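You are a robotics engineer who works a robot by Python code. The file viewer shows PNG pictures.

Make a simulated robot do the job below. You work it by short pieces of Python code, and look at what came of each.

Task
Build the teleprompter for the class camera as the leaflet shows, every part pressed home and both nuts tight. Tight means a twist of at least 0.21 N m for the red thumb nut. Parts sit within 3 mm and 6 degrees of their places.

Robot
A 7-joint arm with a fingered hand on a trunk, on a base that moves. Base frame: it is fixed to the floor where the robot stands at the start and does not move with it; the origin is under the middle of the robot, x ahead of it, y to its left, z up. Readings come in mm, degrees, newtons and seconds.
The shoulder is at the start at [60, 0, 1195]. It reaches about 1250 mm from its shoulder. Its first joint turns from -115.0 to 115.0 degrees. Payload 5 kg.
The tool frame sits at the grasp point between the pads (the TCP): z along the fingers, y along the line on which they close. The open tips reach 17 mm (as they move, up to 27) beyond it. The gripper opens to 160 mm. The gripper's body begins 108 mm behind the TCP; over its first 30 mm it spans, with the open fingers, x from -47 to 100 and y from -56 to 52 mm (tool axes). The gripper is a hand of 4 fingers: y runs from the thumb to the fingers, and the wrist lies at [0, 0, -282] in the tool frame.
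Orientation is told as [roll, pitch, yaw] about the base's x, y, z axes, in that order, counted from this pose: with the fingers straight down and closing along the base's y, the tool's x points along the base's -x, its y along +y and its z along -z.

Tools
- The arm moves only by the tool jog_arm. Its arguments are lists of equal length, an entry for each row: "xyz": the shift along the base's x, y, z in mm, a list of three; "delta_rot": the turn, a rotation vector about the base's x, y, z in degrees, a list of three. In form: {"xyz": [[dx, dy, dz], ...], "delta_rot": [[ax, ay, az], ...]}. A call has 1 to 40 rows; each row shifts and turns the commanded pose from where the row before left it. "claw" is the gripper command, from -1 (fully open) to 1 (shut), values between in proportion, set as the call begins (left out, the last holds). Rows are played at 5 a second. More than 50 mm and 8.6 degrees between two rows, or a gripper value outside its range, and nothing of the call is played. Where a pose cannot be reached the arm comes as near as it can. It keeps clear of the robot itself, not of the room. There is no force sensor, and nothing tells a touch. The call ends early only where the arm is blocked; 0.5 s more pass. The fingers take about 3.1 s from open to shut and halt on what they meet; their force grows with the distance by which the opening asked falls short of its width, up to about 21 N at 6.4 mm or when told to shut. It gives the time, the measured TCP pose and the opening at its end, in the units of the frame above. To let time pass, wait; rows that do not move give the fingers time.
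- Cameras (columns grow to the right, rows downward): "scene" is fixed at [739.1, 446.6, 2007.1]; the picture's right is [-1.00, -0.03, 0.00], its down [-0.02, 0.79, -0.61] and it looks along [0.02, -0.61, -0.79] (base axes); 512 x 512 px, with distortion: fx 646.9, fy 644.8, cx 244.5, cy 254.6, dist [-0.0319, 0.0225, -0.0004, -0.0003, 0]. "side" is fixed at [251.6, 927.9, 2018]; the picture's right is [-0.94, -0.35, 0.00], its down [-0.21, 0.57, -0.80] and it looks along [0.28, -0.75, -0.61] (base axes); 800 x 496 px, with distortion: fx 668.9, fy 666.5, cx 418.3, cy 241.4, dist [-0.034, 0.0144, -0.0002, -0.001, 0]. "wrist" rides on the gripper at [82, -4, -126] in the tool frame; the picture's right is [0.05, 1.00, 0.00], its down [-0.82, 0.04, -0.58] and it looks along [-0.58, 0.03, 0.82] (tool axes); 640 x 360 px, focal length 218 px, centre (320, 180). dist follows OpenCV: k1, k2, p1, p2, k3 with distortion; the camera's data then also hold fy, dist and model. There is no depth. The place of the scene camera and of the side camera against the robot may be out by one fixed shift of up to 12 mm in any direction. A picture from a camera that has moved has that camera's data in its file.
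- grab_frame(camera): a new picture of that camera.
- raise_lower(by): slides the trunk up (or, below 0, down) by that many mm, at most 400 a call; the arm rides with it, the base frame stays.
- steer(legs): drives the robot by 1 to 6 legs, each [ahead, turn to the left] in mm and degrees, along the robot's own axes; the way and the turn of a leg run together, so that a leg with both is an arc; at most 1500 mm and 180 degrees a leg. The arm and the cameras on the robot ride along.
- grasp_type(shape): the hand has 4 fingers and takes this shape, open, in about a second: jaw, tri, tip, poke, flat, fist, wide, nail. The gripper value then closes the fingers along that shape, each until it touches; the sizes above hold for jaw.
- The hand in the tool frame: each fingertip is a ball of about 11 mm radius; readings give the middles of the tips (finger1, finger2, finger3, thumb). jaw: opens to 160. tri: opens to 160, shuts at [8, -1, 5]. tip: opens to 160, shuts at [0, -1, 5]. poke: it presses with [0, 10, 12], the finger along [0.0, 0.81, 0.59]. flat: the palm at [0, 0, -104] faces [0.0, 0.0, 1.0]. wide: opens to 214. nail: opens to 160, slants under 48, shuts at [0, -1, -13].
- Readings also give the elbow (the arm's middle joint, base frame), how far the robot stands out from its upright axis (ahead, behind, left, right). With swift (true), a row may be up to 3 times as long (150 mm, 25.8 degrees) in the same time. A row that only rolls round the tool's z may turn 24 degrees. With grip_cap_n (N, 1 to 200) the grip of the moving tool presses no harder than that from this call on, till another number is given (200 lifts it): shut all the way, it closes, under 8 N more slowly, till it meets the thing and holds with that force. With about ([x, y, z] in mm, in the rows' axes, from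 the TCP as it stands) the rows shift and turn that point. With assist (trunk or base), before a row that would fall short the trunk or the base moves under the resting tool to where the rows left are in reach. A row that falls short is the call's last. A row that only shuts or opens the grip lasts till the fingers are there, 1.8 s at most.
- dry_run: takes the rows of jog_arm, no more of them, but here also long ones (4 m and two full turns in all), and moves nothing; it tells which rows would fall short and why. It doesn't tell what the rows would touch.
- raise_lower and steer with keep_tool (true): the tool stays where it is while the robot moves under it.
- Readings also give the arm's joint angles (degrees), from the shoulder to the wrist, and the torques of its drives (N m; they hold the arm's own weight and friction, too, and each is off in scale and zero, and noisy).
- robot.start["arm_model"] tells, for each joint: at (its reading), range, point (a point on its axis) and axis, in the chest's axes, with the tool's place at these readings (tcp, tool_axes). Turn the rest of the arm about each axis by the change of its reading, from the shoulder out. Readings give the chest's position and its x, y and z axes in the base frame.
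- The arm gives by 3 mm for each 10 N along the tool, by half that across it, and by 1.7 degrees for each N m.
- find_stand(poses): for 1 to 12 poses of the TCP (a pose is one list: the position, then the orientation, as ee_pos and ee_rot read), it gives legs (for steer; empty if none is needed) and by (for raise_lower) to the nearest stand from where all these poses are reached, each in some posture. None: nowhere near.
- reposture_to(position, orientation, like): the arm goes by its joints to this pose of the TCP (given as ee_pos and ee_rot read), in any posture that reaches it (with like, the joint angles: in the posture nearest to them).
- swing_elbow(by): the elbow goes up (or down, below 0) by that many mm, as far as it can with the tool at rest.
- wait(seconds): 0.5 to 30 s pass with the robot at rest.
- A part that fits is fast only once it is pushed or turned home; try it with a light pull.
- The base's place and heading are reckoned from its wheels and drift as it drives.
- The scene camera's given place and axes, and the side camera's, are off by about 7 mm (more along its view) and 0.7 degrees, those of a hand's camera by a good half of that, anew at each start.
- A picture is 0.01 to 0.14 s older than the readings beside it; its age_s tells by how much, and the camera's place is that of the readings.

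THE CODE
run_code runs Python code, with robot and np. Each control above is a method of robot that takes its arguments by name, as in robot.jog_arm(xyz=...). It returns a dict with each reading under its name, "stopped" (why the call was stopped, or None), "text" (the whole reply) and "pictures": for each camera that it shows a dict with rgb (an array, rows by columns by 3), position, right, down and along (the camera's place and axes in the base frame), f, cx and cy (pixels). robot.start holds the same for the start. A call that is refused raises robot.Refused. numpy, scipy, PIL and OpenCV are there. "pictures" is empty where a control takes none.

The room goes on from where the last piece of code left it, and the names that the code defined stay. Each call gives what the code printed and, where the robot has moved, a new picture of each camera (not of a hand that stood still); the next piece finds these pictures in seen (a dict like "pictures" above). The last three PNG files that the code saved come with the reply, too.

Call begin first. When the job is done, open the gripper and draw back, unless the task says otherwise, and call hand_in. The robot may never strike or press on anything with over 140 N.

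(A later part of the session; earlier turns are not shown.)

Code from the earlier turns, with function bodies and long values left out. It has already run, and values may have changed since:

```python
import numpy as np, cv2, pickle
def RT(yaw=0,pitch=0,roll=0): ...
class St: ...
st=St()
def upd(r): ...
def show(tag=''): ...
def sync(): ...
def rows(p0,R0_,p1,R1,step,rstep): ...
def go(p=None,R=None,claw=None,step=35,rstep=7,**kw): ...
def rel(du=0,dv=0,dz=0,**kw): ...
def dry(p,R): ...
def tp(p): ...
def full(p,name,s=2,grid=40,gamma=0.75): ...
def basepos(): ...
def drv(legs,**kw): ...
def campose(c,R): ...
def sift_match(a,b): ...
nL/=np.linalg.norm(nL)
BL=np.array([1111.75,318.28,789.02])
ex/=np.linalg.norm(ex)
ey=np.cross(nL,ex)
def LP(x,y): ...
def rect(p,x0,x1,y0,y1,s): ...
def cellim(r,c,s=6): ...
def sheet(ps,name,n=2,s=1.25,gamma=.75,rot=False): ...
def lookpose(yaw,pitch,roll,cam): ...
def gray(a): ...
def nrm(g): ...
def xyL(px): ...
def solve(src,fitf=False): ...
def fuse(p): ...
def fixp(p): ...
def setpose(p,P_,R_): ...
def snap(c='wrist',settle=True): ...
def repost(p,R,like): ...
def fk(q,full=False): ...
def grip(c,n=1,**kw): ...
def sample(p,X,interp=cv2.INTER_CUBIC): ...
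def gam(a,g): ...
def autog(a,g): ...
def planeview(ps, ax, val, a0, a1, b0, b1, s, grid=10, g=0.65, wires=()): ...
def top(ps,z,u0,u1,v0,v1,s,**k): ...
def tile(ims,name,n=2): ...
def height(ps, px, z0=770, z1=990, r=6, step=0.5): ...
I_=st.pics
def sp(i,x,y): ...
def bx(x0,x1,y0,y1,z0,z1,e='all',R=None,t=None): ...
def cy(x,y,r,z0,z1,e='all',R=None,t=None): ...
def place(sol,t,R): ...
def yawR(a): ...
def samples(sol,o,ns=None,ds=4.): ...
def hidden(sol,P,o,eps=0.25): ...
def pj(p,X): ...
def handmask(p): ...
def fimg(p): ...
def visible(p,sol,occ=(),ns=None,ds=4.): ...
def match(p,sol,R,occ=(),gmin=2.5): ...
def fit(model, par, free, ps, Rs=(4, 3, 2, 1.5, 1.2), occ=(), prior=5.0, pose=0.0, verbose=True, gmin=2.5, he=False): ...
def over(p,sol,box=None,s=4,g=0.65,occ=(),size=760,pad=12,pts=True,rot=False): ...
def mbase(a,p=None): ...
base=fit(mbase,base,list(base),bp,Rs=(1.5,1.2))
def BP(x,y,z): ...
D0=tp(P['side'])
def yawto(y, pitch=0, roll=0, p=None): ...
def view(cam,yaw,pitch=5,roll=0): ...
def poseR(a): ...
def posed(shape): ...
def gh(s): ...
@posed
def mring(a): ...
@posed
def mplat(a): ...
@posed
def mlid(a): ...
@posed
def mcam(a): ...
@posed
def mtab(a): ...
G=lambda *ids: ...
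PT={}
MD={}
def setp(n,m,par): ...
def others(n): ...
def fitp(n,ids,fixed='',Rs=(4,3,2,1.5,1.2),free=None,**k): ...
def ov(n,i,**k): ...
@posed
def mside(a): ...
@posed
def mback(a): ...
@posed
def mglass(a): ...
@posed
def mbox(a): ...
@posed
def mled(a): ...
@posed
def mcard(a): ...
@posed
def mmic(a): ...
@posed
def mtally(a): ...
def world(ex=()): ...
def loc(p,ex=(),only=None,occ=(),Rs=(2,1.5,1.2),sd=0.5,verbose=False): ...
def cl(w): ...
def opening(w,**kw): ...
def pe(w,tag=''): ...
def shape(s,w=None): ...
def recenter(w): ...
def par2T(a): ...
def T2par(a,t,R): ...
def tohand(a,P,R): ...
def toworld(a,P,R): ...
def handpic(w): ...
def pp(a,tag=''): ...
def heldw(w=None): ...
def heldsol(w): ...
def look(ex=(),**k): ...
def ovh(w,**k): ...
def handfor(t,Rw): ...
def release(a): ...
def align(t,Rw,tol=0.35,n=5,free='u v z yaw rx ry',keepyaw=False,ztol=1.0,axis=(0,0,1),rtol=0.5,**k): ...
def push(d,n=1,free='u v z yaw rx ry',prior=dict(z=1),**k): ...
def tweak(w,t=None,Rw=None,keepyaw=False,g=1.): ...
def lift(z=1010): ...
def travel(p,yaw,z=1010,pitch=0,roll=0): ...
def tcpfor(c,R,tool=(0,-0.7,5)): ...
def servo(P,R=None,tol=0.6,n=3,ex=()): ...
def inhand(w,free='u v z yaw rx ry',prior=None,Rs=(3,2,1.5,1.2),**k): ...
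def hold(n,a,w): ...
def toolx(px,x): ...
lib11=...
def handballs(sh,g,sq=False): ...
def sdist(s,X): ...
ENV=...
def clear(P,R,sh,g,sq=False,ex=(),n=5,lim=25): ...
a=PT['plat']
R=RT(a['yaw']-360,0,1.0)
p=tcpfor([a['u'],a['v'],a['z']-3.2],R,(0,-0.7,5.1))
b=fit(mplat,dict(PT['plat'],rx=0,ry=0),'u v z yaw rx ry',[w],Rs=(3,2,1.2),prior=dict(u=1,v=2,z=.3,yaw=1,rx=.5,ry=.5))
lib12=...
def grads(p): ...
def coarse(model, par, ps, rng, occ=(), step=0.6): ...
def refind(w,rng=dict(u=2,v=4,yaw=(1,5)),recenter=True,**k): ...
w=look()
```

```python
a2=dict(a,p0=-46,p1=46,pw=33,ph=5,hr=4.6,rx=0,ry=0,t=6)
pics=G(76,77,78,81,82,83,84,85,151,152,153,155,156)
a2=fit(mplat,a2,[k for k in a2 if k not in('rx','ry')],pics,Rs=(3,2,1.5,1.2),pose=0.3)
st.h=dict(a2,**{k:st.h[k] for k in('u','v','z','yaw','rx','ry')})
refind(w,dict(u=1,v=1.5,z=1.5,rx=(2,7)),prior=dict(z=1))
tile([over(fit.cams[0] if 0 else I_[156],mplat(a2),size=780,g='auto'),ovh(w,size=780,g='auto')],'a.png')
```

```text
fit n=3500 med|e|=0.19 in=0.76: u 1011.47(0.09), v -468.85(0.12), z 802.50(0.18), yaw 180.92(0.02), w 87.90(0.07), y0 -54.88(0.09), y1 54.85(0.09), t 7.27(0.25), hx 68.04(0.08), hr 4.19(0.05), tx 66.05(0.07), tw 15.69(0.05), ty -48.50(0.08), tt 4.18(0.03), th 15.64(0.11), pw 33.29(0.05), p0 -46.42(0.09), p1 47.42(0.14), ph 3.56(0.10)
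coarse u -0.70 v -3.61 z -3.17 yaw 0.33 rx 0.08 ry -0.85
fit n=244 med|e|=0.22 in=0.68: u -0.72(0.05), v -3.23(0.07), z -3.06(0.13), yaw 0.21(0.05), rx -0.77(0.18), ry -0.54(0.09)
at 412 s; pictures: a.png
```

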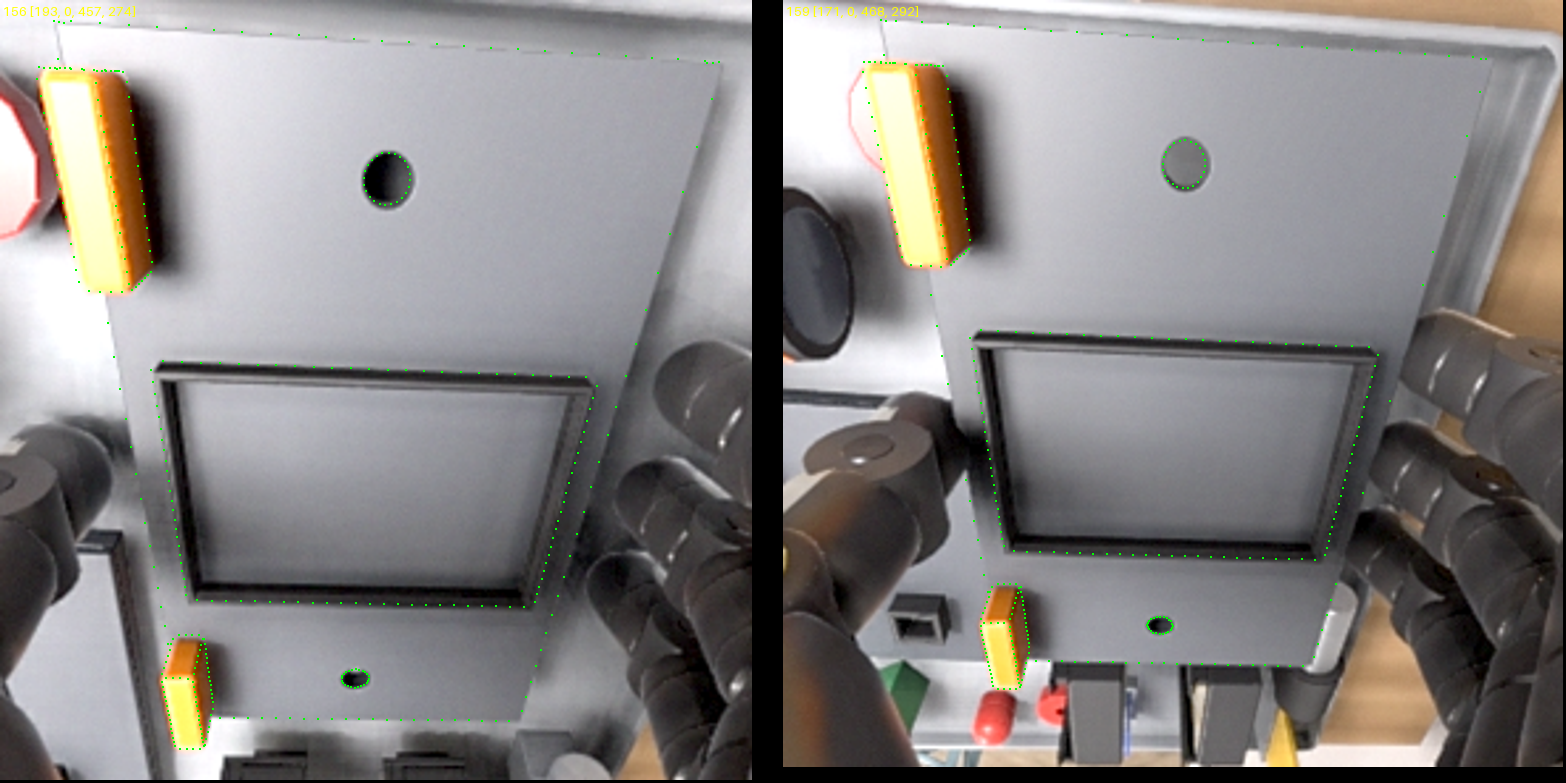

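```python
st.h0=dict(st.h)
go([st.cp[0],st.cp[1],1000],step=25); go([930,-250,1000],step=25); yawto(0,p=[890,100,1000])
PC=BP(0,-170.1,0); Rb=yawR(base['yaw'])
P_,R_=handfor([PC[0],PC[1],890],Rb); go(P_,R_,step=20); w=look(); inhand(w); pe(w)
w=align([PC[0],PC[1],866],Rb,tol=0.5,rtol=0.35)
tile([over(w,heldsol(w)+mbase(PT['base']),size=1000,g='auto'),over(w,heldsol(w),box=(290,25,370,105),size=560,g='auto',pts=False)],'a.png')
```

```text
fit n=240 med|e|=0.20 in=0.71: u -0.95(0.04), v -3.19(0.07), z -3.32(0.12), yaw 0.15(0.05), rx -0.56(0.18), ry -0.36(0.10)
 160 P [890.38 127.24 894.4 ] ypr [-0.27  0.4   0.78] P-cp [0.06 3.1  1.31] read-P [-1.47  1.21  0.4 ] gap 102.3
  align 160 e [  0.16  -3.15 -25.04] rot [-0.22 -0.04 -0.16]
  align 161 e [0.17 0.18 0.01] rot [-0.05 -0.04 -0.08]
at 425 s; pictures: scene, wrist, side
```

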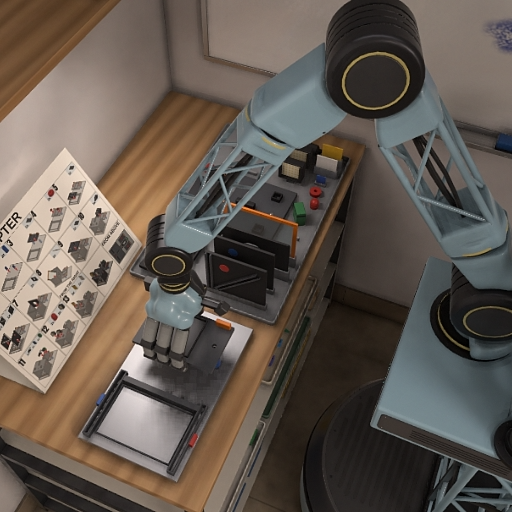

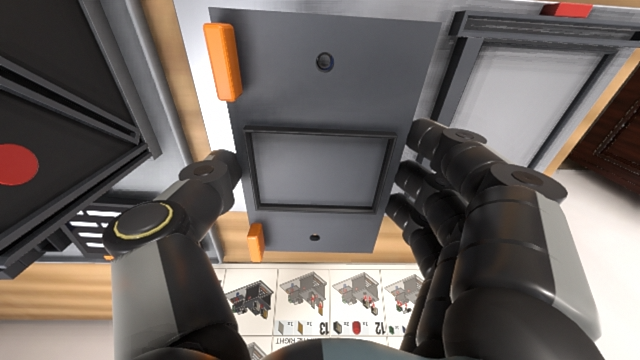

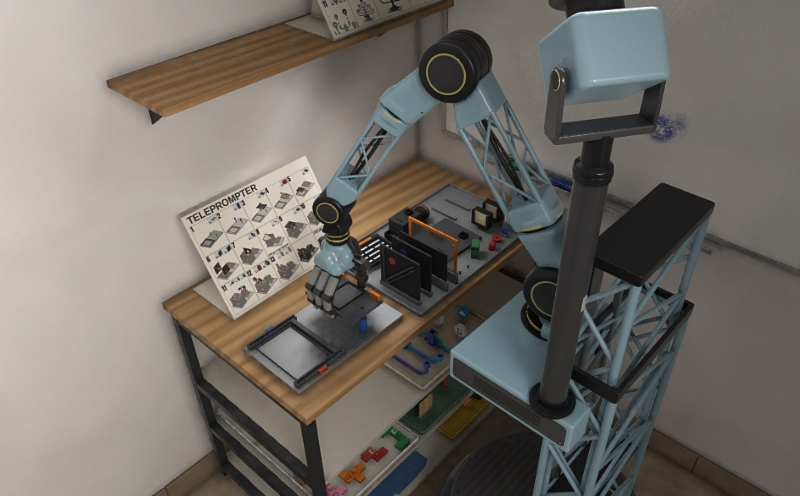

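```python
w=push([0,0,-2.5],5)
tile([over(w,heldsol(w),box=(285,20,365,100),size=400,g='auto',pts=False),over(w,heldsol(w),box=(285,205,345,265),size=400,g='auto',pts=False)],'a.png')
```

```text
162 P-cp [0.01 2.87 0.97] part [889.5  120.94 863.1   -0.2   -0.01  -0.  ] hand [-0.96 -2.97 -3.39  0.07 -0.82 -0.46] gap 102.3 tipz [5.5 4.4] tq [-31.85 -10.79]
163 P-cp [-0.67  2.32  0.63] part [888.82 120.13 860.24  -0.19   0.14   0.07] hand [-0.96 -3.23 -3.39  0.08 -0.69 -0.38] gap 102.1 tipz [5.5 4.4] tq [-31.95 -10.9 ]
164 P-cp [-0.22  2.67  1.32] part [889.17 120.08 858.66  -0.5   -0.19   0.65] hand [-1.05 -3.64 -3.16 -0.12 -1.04  0.22] gap 102.5 tipz [6.5 3.5] tq [-31.62 -10.33]
165 P-cp [-0.49  2.7   1.03] part [888.99 120.23 855.53  -0.2   -0.37  -0.12] hand [-0.97 -3.51 -3.5   0.06 -1.19 -0.57] gap 102.1 tipz [7.8 4.1] tq [-31.88 -10.57]
166 P-cp [-0.65  2.52 -0.09] part [888.82 120.39 851.73  -0.34  -0.42  -0.17] hand [-0.99 -3.16 -3.7   0.01 -0.94 -0.47] gap 102.4 tipz [7.9 4.1] tq [-32.35 -10.51]
at 431 s; pictures: scene, wrist, side, a.png
```

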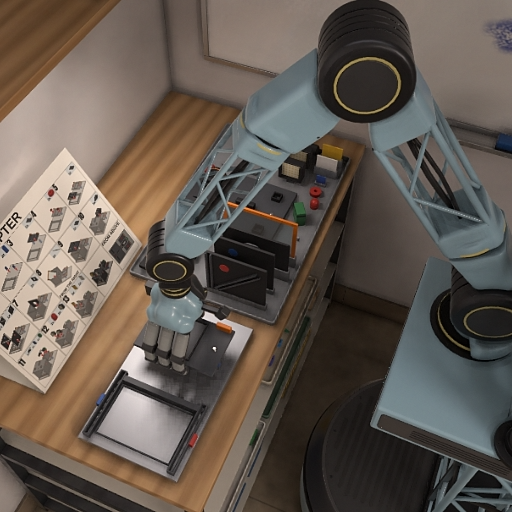

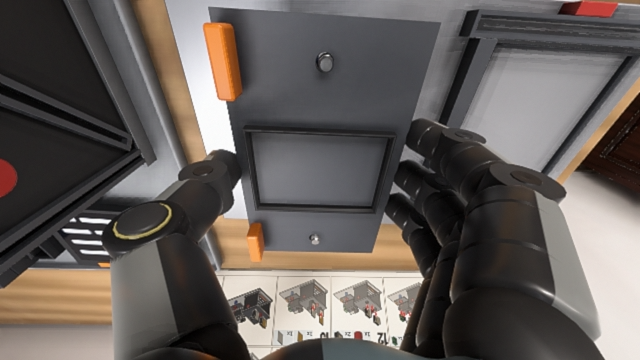

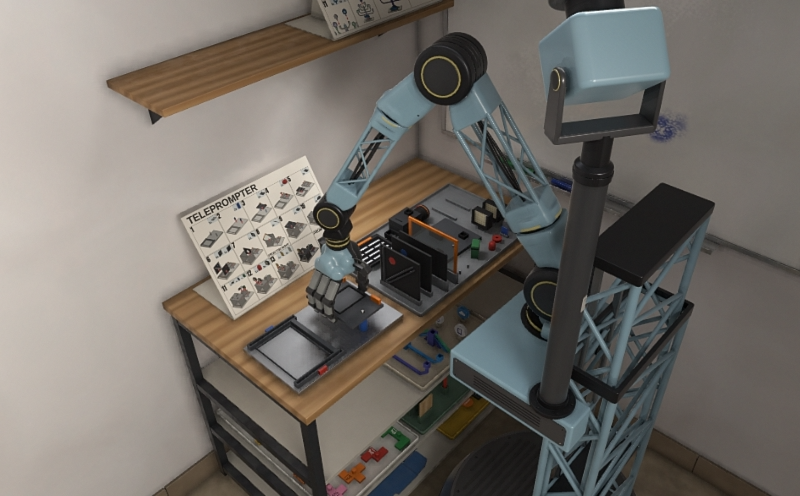

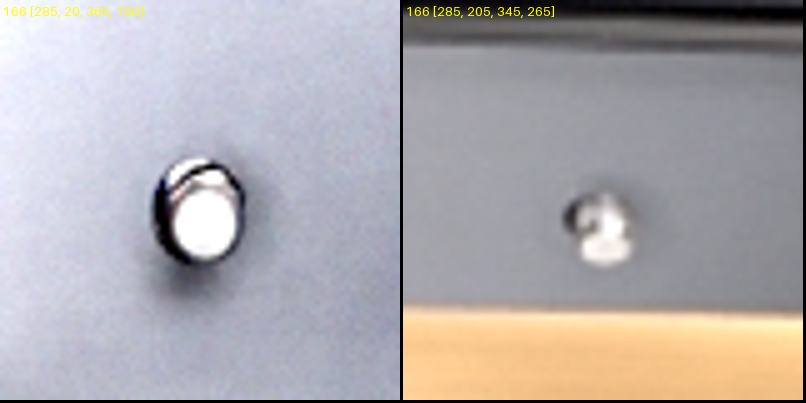

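```python
rel(0.6,0.6,0); w=push([0,0,-5],2); w=push([0,0,-2],4)
```

```text
167 P-cp [0.08 2.39 0.76] part [890.07 120.77 847.9   -0.39  -0.7   -0.27] hand [-1.06 -3.23 -3.39 -0.09 -1.07 -0.49] gap 102.4 tipz [7.9 4.1] tq [-31.34 -10.45]
168 P-cp [-0.28  2.36  4.09] part [889.96 120.71 847.6   -0.27  -0.78  -0.39] hand [-0.83 -3.26 -2.01  0.04 -1.16 -0.49] gap 102.4 tipz [5.7 4.1] tq [-26.93  -7.61]
169 P-cp [-0.25  2.47  0.34] part [889.89 120.78 841.14  -0.34  -0.7   -0.14] hand [-0.92 -3.3  -2.73 -0.04 -1.08 -0.4 ] gap 102.4 tipz [5.7 4.1] tq [-32.54 -10.51]
170 P-cp [-0.25  2.35  0.84] part [889.81 120.69 839.84  -0.32  -0.81  -0.33] hand [-1.01 -3.27 -2.52 -0.04 -1.21 -0.55] gap 102.4 tipz [5.7 4.1] tq [-31.63 -10.62]
171 P-cp [-0.23  2.47  2.43] part [889.83 120.81 839.78  -0.29  -0.78  -0.32] hand [-1.01 -3.27 -2.17 -0.01 -1.21 -0.52] gap 102.4 tipz [5.7 4.1] tq [-30.19  -9.54]
172 P-cp [-0.1   2.4   3.64] part [889.87 120.66 839.7   -0.33  -0.41  -0.4 ] hand [-1.1  -3.35 -1.46 -0.03 -0.87 -0.51] gap 102.3 tipz [6.1 3.8] tq [-28.74  -8.65]
at 438 s; pictures: scene, wrist, side
```

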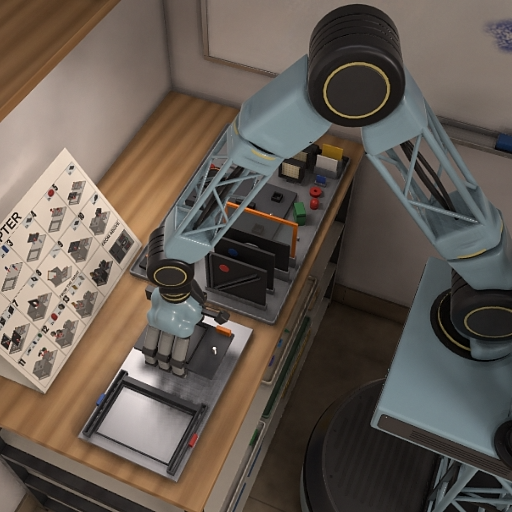

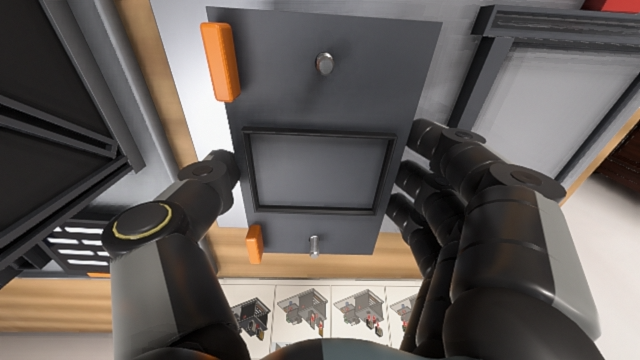

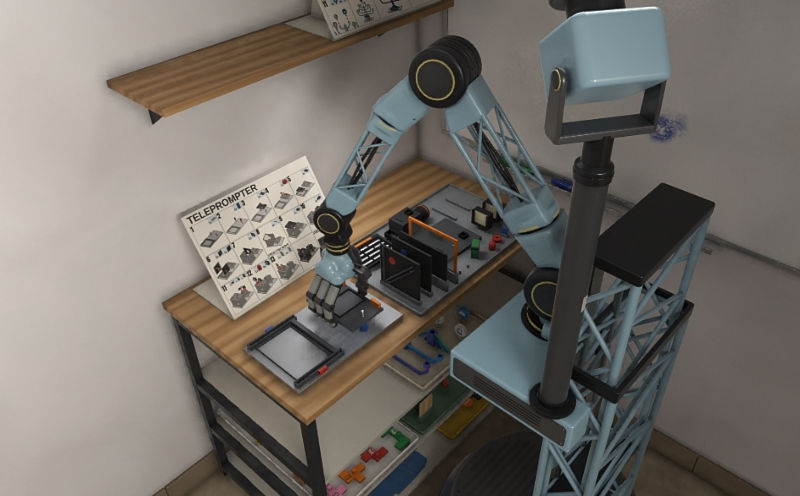

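```python
w=push([0,0,-1.5],1); a=heldw(w); rel(dz=3); opening(135); release(a); rel(dz=60,step=15); shape('wide')
vs=[view((700,121,1010),0,-15), view((860,330,1020),-90,-15), view((1060,121,1030),-180,-5)]
for w in vs: loc(w,['plat'])
PT['plat']['t']=8
PT['plat']=fit(mplat,PT['plat'],'u v z yaw rx ry t',vs,Rs=(3,2,1.2),occ=others('plat'))
s=snap('side'); s.update({k:D0[k] for k in('position','right','down','along')})
tile([over(w,mplat(PT['plat'])+mring(PT['sp1'])+mring(PT['sp2']),size=600,g='auto',pad=20) for w in vs+[s]],'a.png')
```

```text
173 P-cp [-0.3   2.23  3.95] part [889.88 120.52 839.63  -0.37  -0.1   -0.38] hand [-0.9  -3.3  -0.33 -0.05 -0.51 -0.49] gap 102.3 tipz [6.1 4.7] tq [-27.24  -7.38]
174  p [811.21 130.7  912.2 ] ypr [  0.2 -15.1  -0.4] err [-1.84  3.67  0.71] gap 213.3 q [-26.3  13.    0.9 139.3 -26.9  15.8 -38.5] tq [ -0.96 -21.47  -0.21 -10.12  -0.44   0.31  -0.23]
175  p [867.89 219.72 922.4 ] ypr [-89.6 -15.2  -0.3] err [1.86 2.76 0.91] gap 213.3 q [-47.6  28.5 -15.  112.   -7.3  49.1  38. ] tq [ -1.13 -32.53  -2.64 -11.47  -0.84   0.83  -0.23]
176  p [964.58 117.6  915.4 ] ypr [-179.9   -4.9   -0.1] err [-1.19  2.63  2.05] gap 213.3 q [-38.1  33.8 -28.9 106.4  22.   50.4  86.7] tq [ -1.3  -33.67  -5.74 -11.98  -0.61   0.83  -0.28]
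fit n=806 med|e|=0.24 in=0.67: u 889.30(0.06), v 120.52(0.05), z 840.08(0.08), yaw -0.40(0.05), rx -0.26(0.09), ry 0.02(0.06), t 7.02(0.16)
at 452 s; pictures: scene, wrist, side, a.png
```

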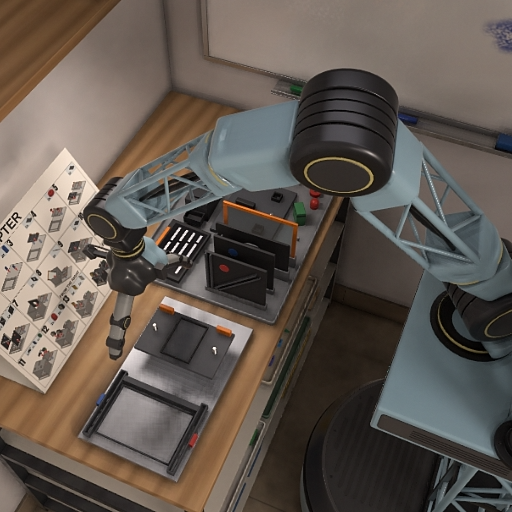

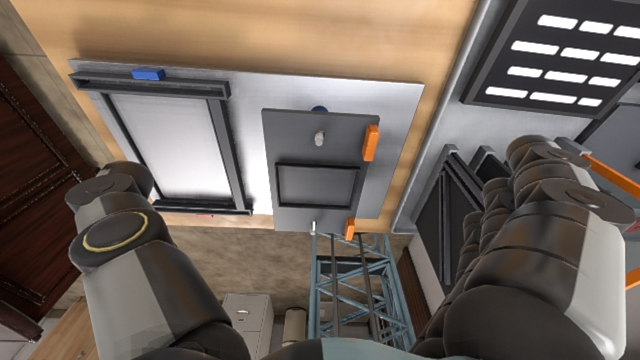

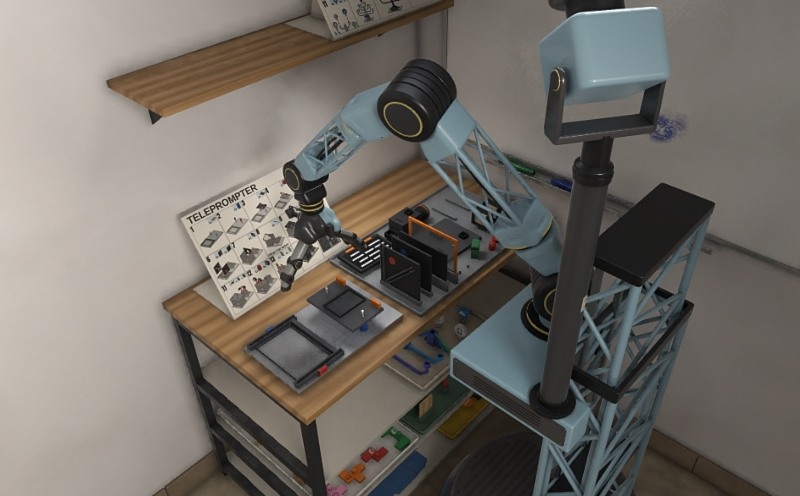

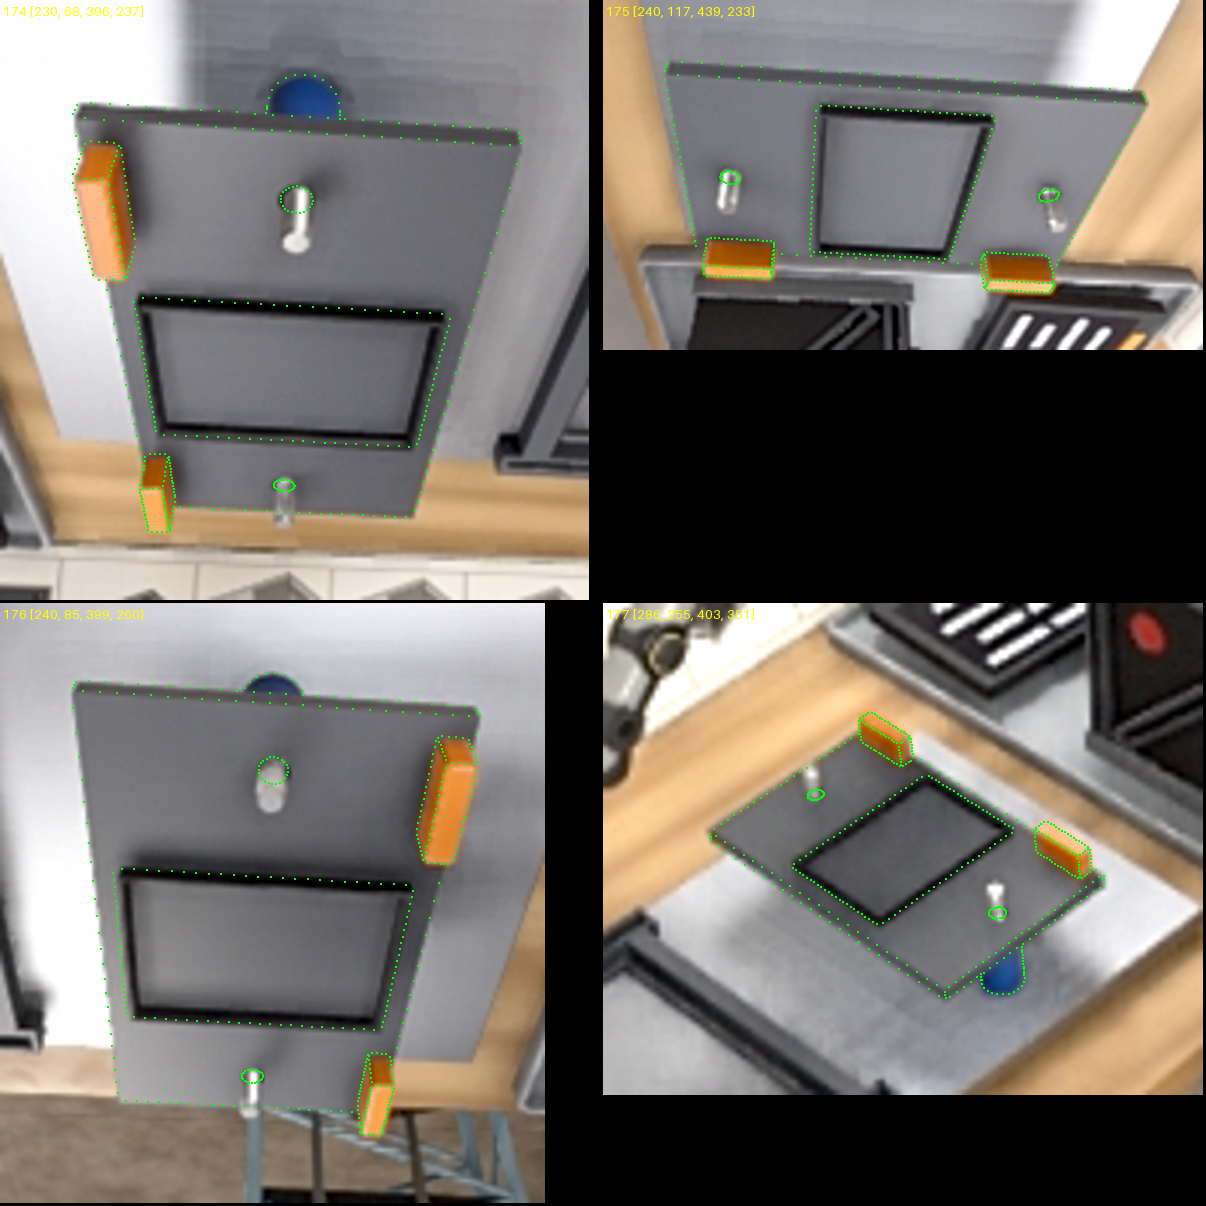

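```python
st.cp=st.cp+np.array([-0.4,2.6,1.0])
lift(960); shape('tip'); grip(1,grip_cap_n=200); print(st.tips)
go([PC[0],PC[1],840+17+8],RT(-180)); w=look(); pe(w)
def press(n,d=2.,dirn=(0,0,-1),stop=9.,ex=()):
    dirn=np.array(dirn,float); e0=st.w['P']-st.cp
    for i in range(n):
        go(st.cp+dirn*d,step=3); w=look(ex); give=-(w['P']-st.cp-e0)@dirn
        print(w['id'],'P',w['P'],'give %.1f'%give,'tips',st.tips[1],st.tips[3],'tq',st.tq[[1,3]])
        if give>stop: break
    return w
w=press(10,2.5,stop=8)
```

```text
[[ 30.5 125.3 -15.1]
 [  0.5  11.4   5.7]
 [-29.3 123.1 -13.5]
 [  0.7 -26.9   4.5]]
 178 P [888.75 121.22 866.21] ypr [-179.87    0.04    0.16] P-cp [-0.8   0.28  1.21] read-P [ 0.37  0.29 -0.41] gap 0.0
179 P [889.01 121.33 863.18] give -0.5 tips [-0.6  6.   6.2] [  0.6 -10.8   3.2] tq [-30.56  -9.74]
180 P [888.99 121.52 861.06] give -0.1 tips [-0.6  6.   6.2] [  0.6 -10.8   3.2] tq [-29.99  -9.83]
181 P [889.04 121.76 859.25] give 0.5 tips [-0.6  6.   6.2] [  0.6 -10.8   3.2] tq [-29.44  -9.27]
182 P [888.86 121.57 858.81] give 2.6 tips [-0.6  6.   6.2] [  0.6 -10.8   3.2] tq [-26.7   -7.05]
183 P [889.1  121.69 858.65] give 4.9 tips [-0.6  6.   6.2] [  0.6 -10.8   3.2] tq [-23.92  -7.3 ]
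184 P [889.09 121.83 858.41] give 7.2 tips [-0.6  6.   6.2] [  0.6 -10.8   3.2] tq [-21.24  -5.7 ]
185 P [888.99 121.54 858.08] give 9.4 tips [-0.8  3.9  4.6] [  0.6 -10.8   3.2] tq [-18.62  -4.68]
at 468 s; pictures: scene, wrist, side
```

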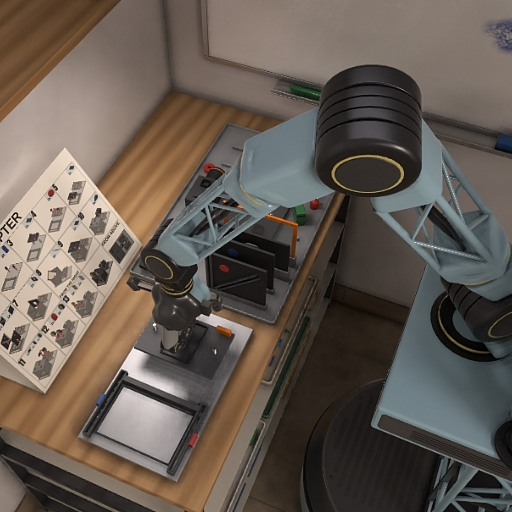

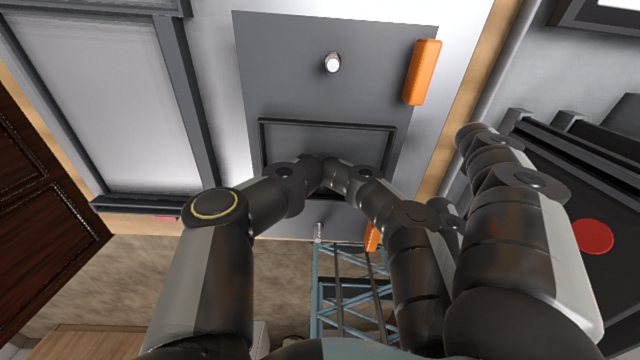

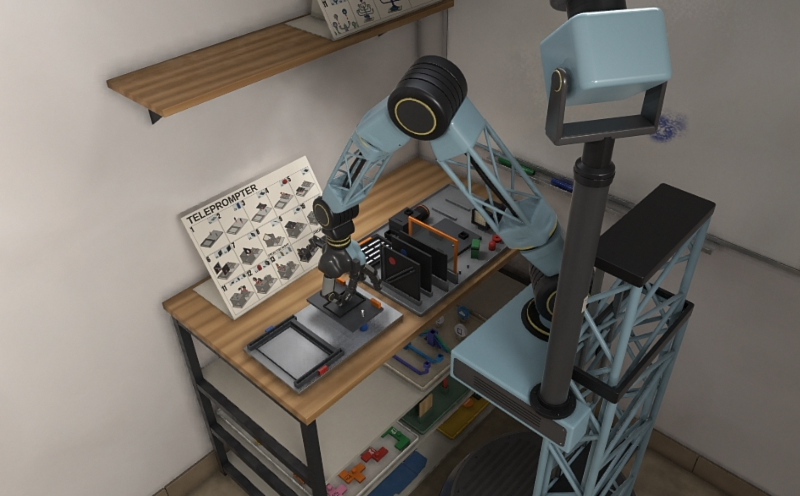

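```python
rel(dz=12,step=5); rel(dz=80); opening(45)
PT['plat'].update(t=8,z=839.8,rx=0,ry=0)
tile([over(I_[i],mring(PT[n]),size=390,g='auto',pad=8) for n,i in[('nut2',153),('nut2',156),('nut2',81),('nut2',132),('nut2',105),('nut1',105),('nut1',83),('nut1',133)]],'a.png',4)
```

```text
at 472 s; pictures: scene, wrist, side, a.png
```

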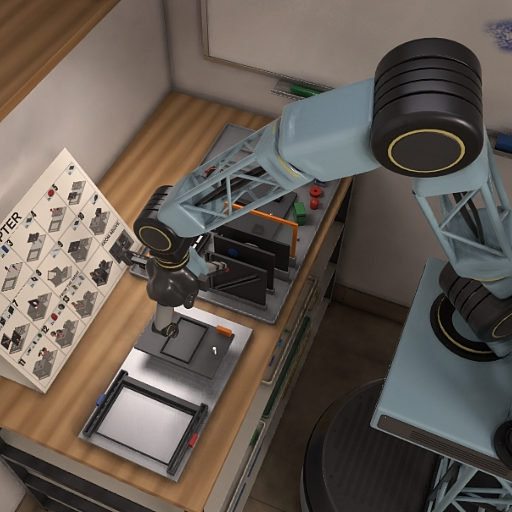

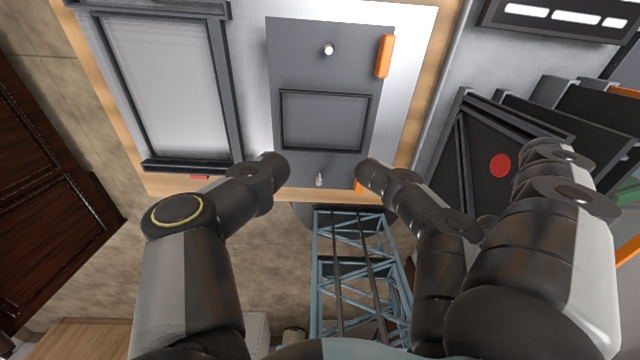

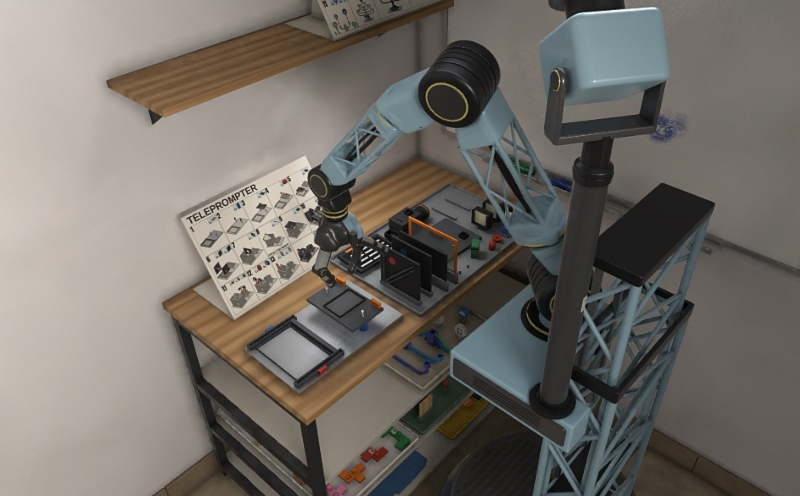

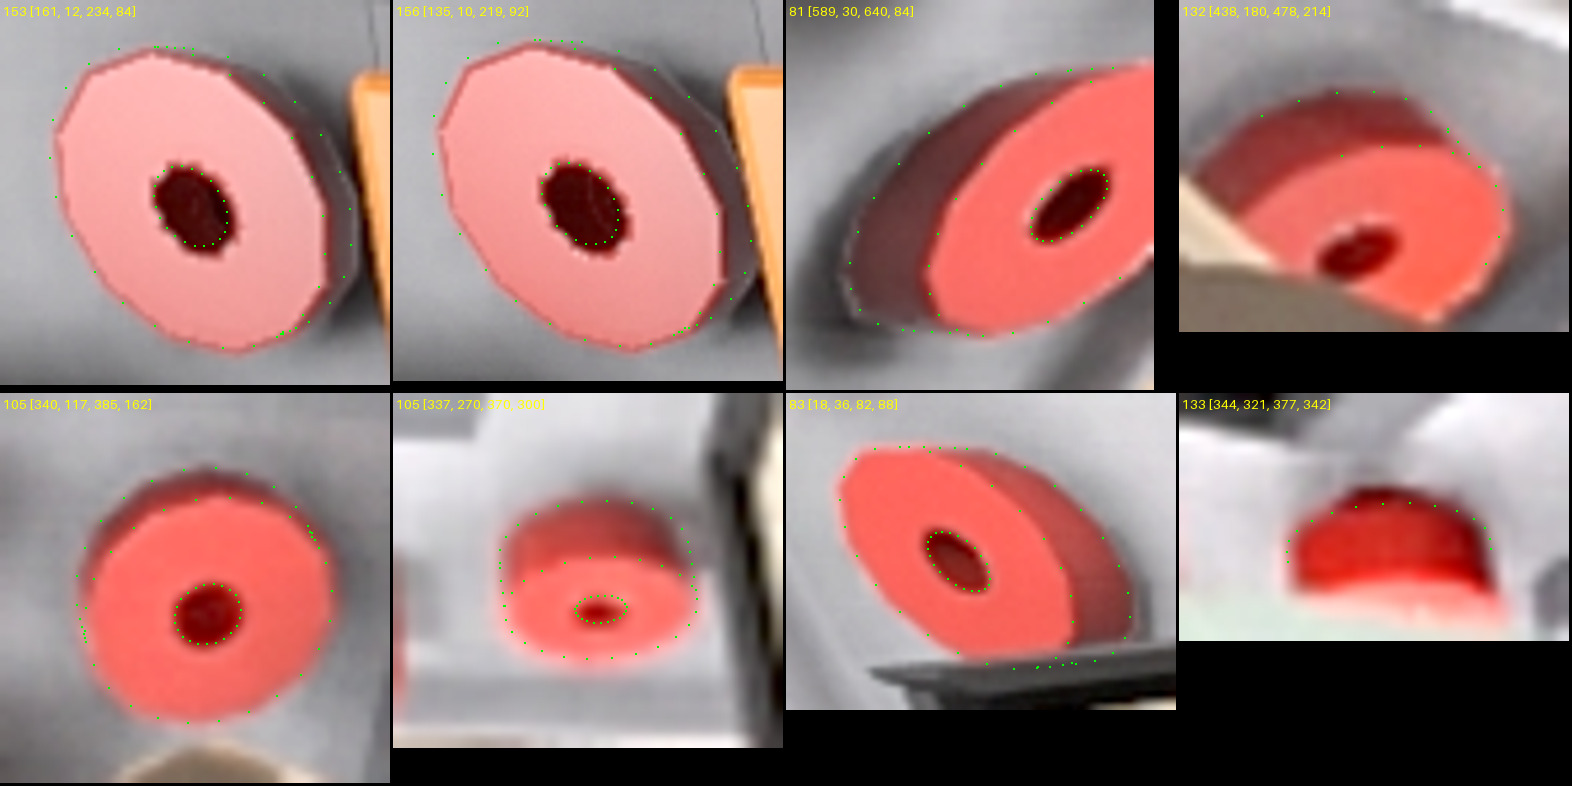

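```python
@posed
def mnut(a): return [cy(0,0,a['r'],a['hb'],a['h']),gh(cy(0,0,a['ri'],a['h']-.1,a['h'],'t')),cy(0,0,9,0,a['hb'],'')]
for n in('nut1','nut2'): o=PT[n]; setp(n,mnut,dict(u=o['u'],v=o['v'],z=785.8,r=14.6,hb=3.6,h=12.9,ri=4.1,yaw=0,rx=0,ry=0))
a=PT['nut2']; R=RT(-195,0,1.5); p=tcpfor([a['u'],a['v'],798.3],R); print(p)
clear(p,R,'tip',42); clear(p,R,'tip',27,True)
opening(42); travel(p+[0,0,70],-195,roll=1.5); w=servo(p+[0,0,70],R,n=2); full(w,'a.png')
tile([top(w,798.7,1055,1100,-412,-366,10,g='auto',grid=5),top(w,792,930,1110,-560,-380,3,g='auto')],'b.png')
```

```text
[1078.08 -389.54  803.32]
clear: tray/thumb-tip 0.1, table/thumb-tip 2.1, rim/thumb-tip 2.9, nut2/thumb-tip 6.4, cam/thumb-0 13.0
clear: nut2/thumb-tip -1.1, tray/thumb-tip 0.3, table/thumb-tip 2.3, rim/thumb-tip 4.9, cam/thumb-0 11.0
  servo 186 [-0.78 -1.84  0.5 ] [-0.   -0.11 -0.32]
  servo 187 [ 0.2   0.82 -0.1 ] [-0.01 -0.16  0.18]
at 480 s; pictures: scene, wrist, side, a.png, b.png
```

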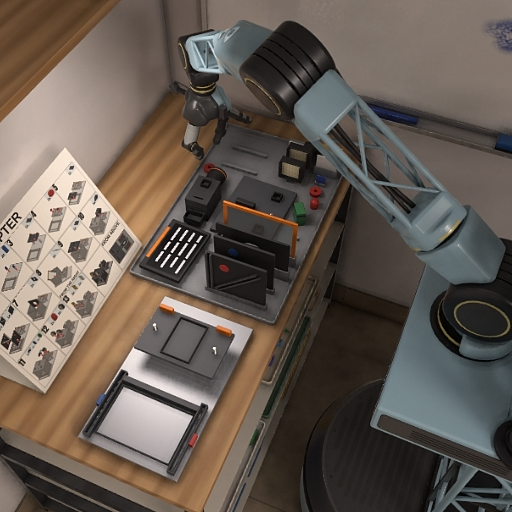

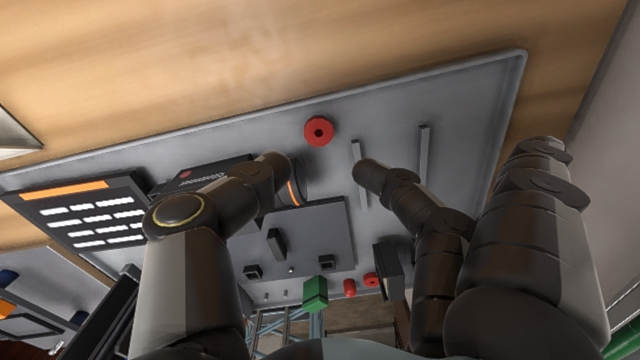

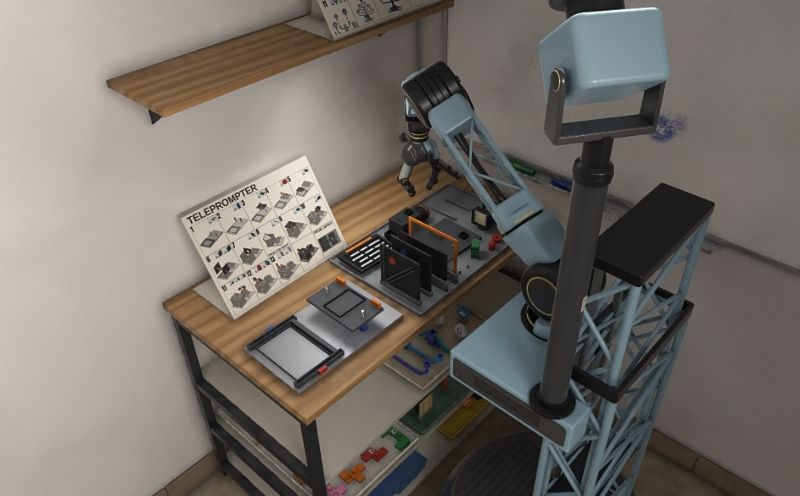

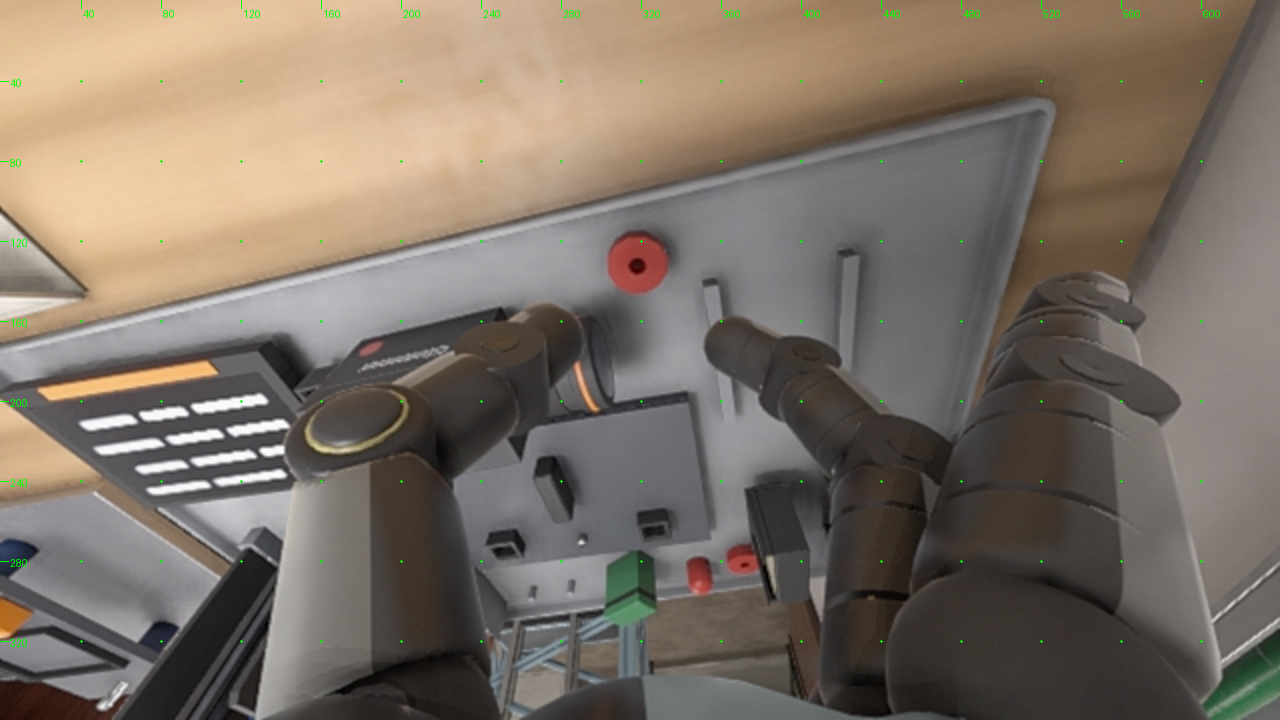

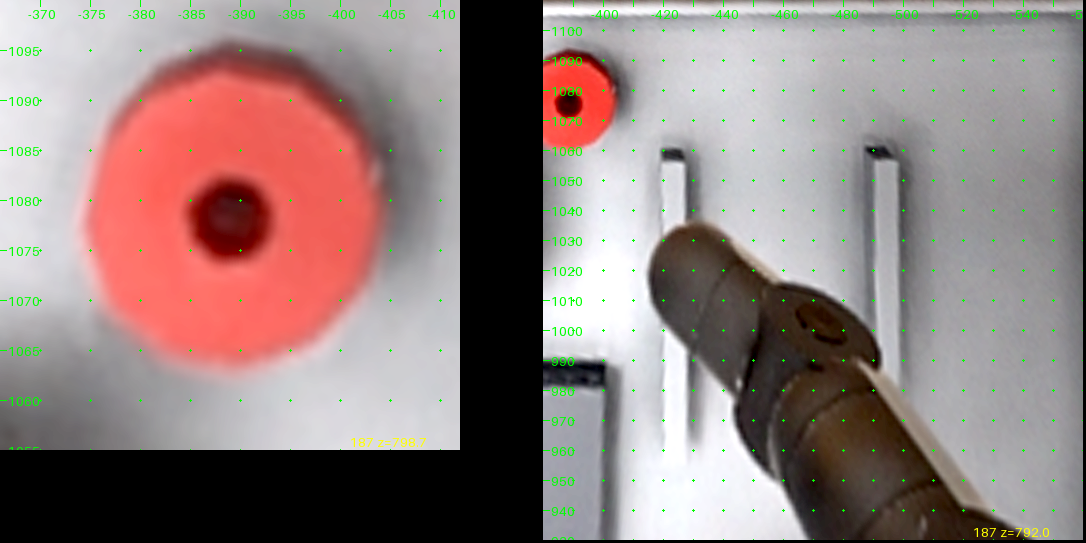

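```python
ENV['bars']=[bx(960,1060,-428,-420,786,794.5),bx(960,1060,-498,-490,786,794.5)]
R=RT(-191,0,1.5); p=tcpfor([a['u'],a['v'],798.3],R); opening(40)
clear(p,R,'tip',40); clear(p,R,'tip',27,True)
go(st.cp+(p+[0,0,20]-w['P']),R@w['R'].T@st.cR,step=15); w=servo(p+[0,0,6],None,n=3,tol=.7)
w=press(5,1.2,stop=0.9)
```

```text
clear: tray/thumb-tip 0.2, bars/f2-tip 1.7, table/thumb-tip 2.2, rim/thumb-tip 5.4, nut2/thumb-tip 5.4
clear: nut2/thumb-tip -1.1, tray/thumb-tip 0.3, table/thumb-tip 2.3, bars/f2-0 3.6, rim/thumb-tip 6.6
  servo 188 [  0.91   0.8  -14.12] [0. 0. 0.]
  servo 189 [-0.48 -0.09 -0.39] [0. 0. 0.]
190 P [1078.82 -389.47  808.62] give 0.1 tips [-0.3 29.9  6.1] [  0.1 -33.3   4. ] tq [-44.67 -11.86]
191 P [1078.96 -389.54  807.49] give 0.2 tips [-0.3 29.9  6.1] [  0.1 -33.3   4. ] tq [-44.47 -12.04]
192 P [1078.65 -388.71  806.32] give 0.2 tips [-0.3 29.9  6.1] [  0.1 -33.3   4. ] tq [-44.37 -12.  ]
193 P [1078.64 -388.76  804.95] give 0.0 tips [-0.3 29.9  6.1] [  0.1 -33.3   4. ] tq [-44.56 -11.97]
194 P [1077.97 -389.05  804.22] give 0.5 tips [-0.3 29.9  6.1] [  0.1 -33.3   4. ] tq [-42.68 -11.6 ]
at 489 s; pictures: scene, wrist, side
```

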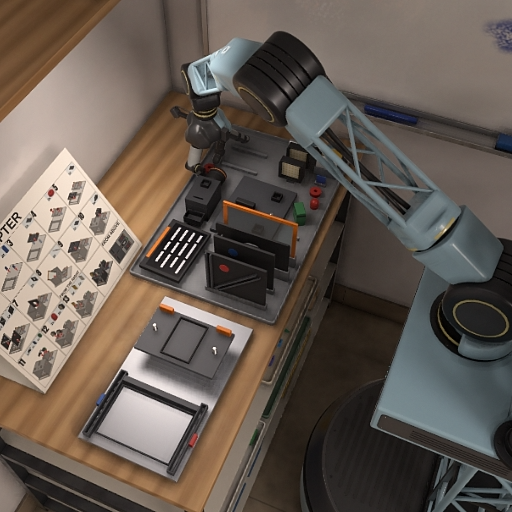

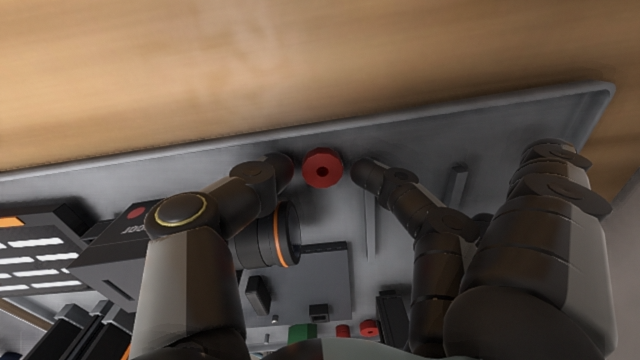

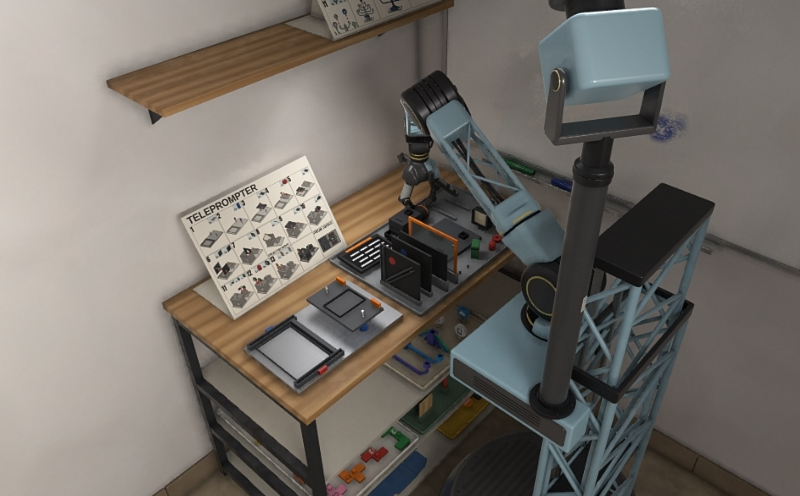

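```python
rel(dz=-0.6); grip(cl(19),grip_cap_n=7); upd(robot.wait(seconds=0.7)); w=look(['nut2']); print(st.gap,st.tips[[1,3]]); pe(w)
b=fit(mnut,PT['nut2'],'u v rx ry',[w],Rs=(3,2,1.2),prior=2); hold('nut2',b,w); i0=ovh(w,size=450)
rel(dz=8,step=4); w=look(); inhand(w,'u v z rx ry',prior=dict(z=.6,rx=4,ry=4)); i1=ovh(w,size=450); print(st.gap)
upd(robot.wait(seconds=3)); w=look(); inhand(w,'u v z rx ry',prior=dict(z=.6,rx=4,ry=4)); print(st.gap)
tile([i0,i1,ovh(w,size=450)],'a.png',3)
```

```text
24.9 [[ -0.6  19.6   6.6]
 [  0.  -26.3   3.7]]
 195 P [1078.39 -388.56  804.47] ypr [168.86   0.28   1.36] P-cp [-0.05  1.21  1.48] read-P [ 0.88  0.72 -0.07] gap 24.9
fit n=37 med|e|=0.14 in=0.76: u 1078.45(0.26), v -386.65(0.40), rx -0.60(1.62), ry -0.29(0.99)
in hand u 0.40 v -2.33 z -18.62 yaw -168.86 rx -0.83 ry 0.12
fit n=38 med|e|=0.14 in=0.87: u 0.46(0.47), v -2.68(0.36), z -18.59(0.54), rx -1.88(1.73), ry 0.38(1.04)
24.8
fit n=38 med|e|=0.17 in=0.79: u 0.46(0.47), v -2.79(0.34), z -18.60(0.54), rx -2.20(1.71), ry 0.42(1.01)
24.8
at 497 s; pictures: scene, wrist, side, a.png
```

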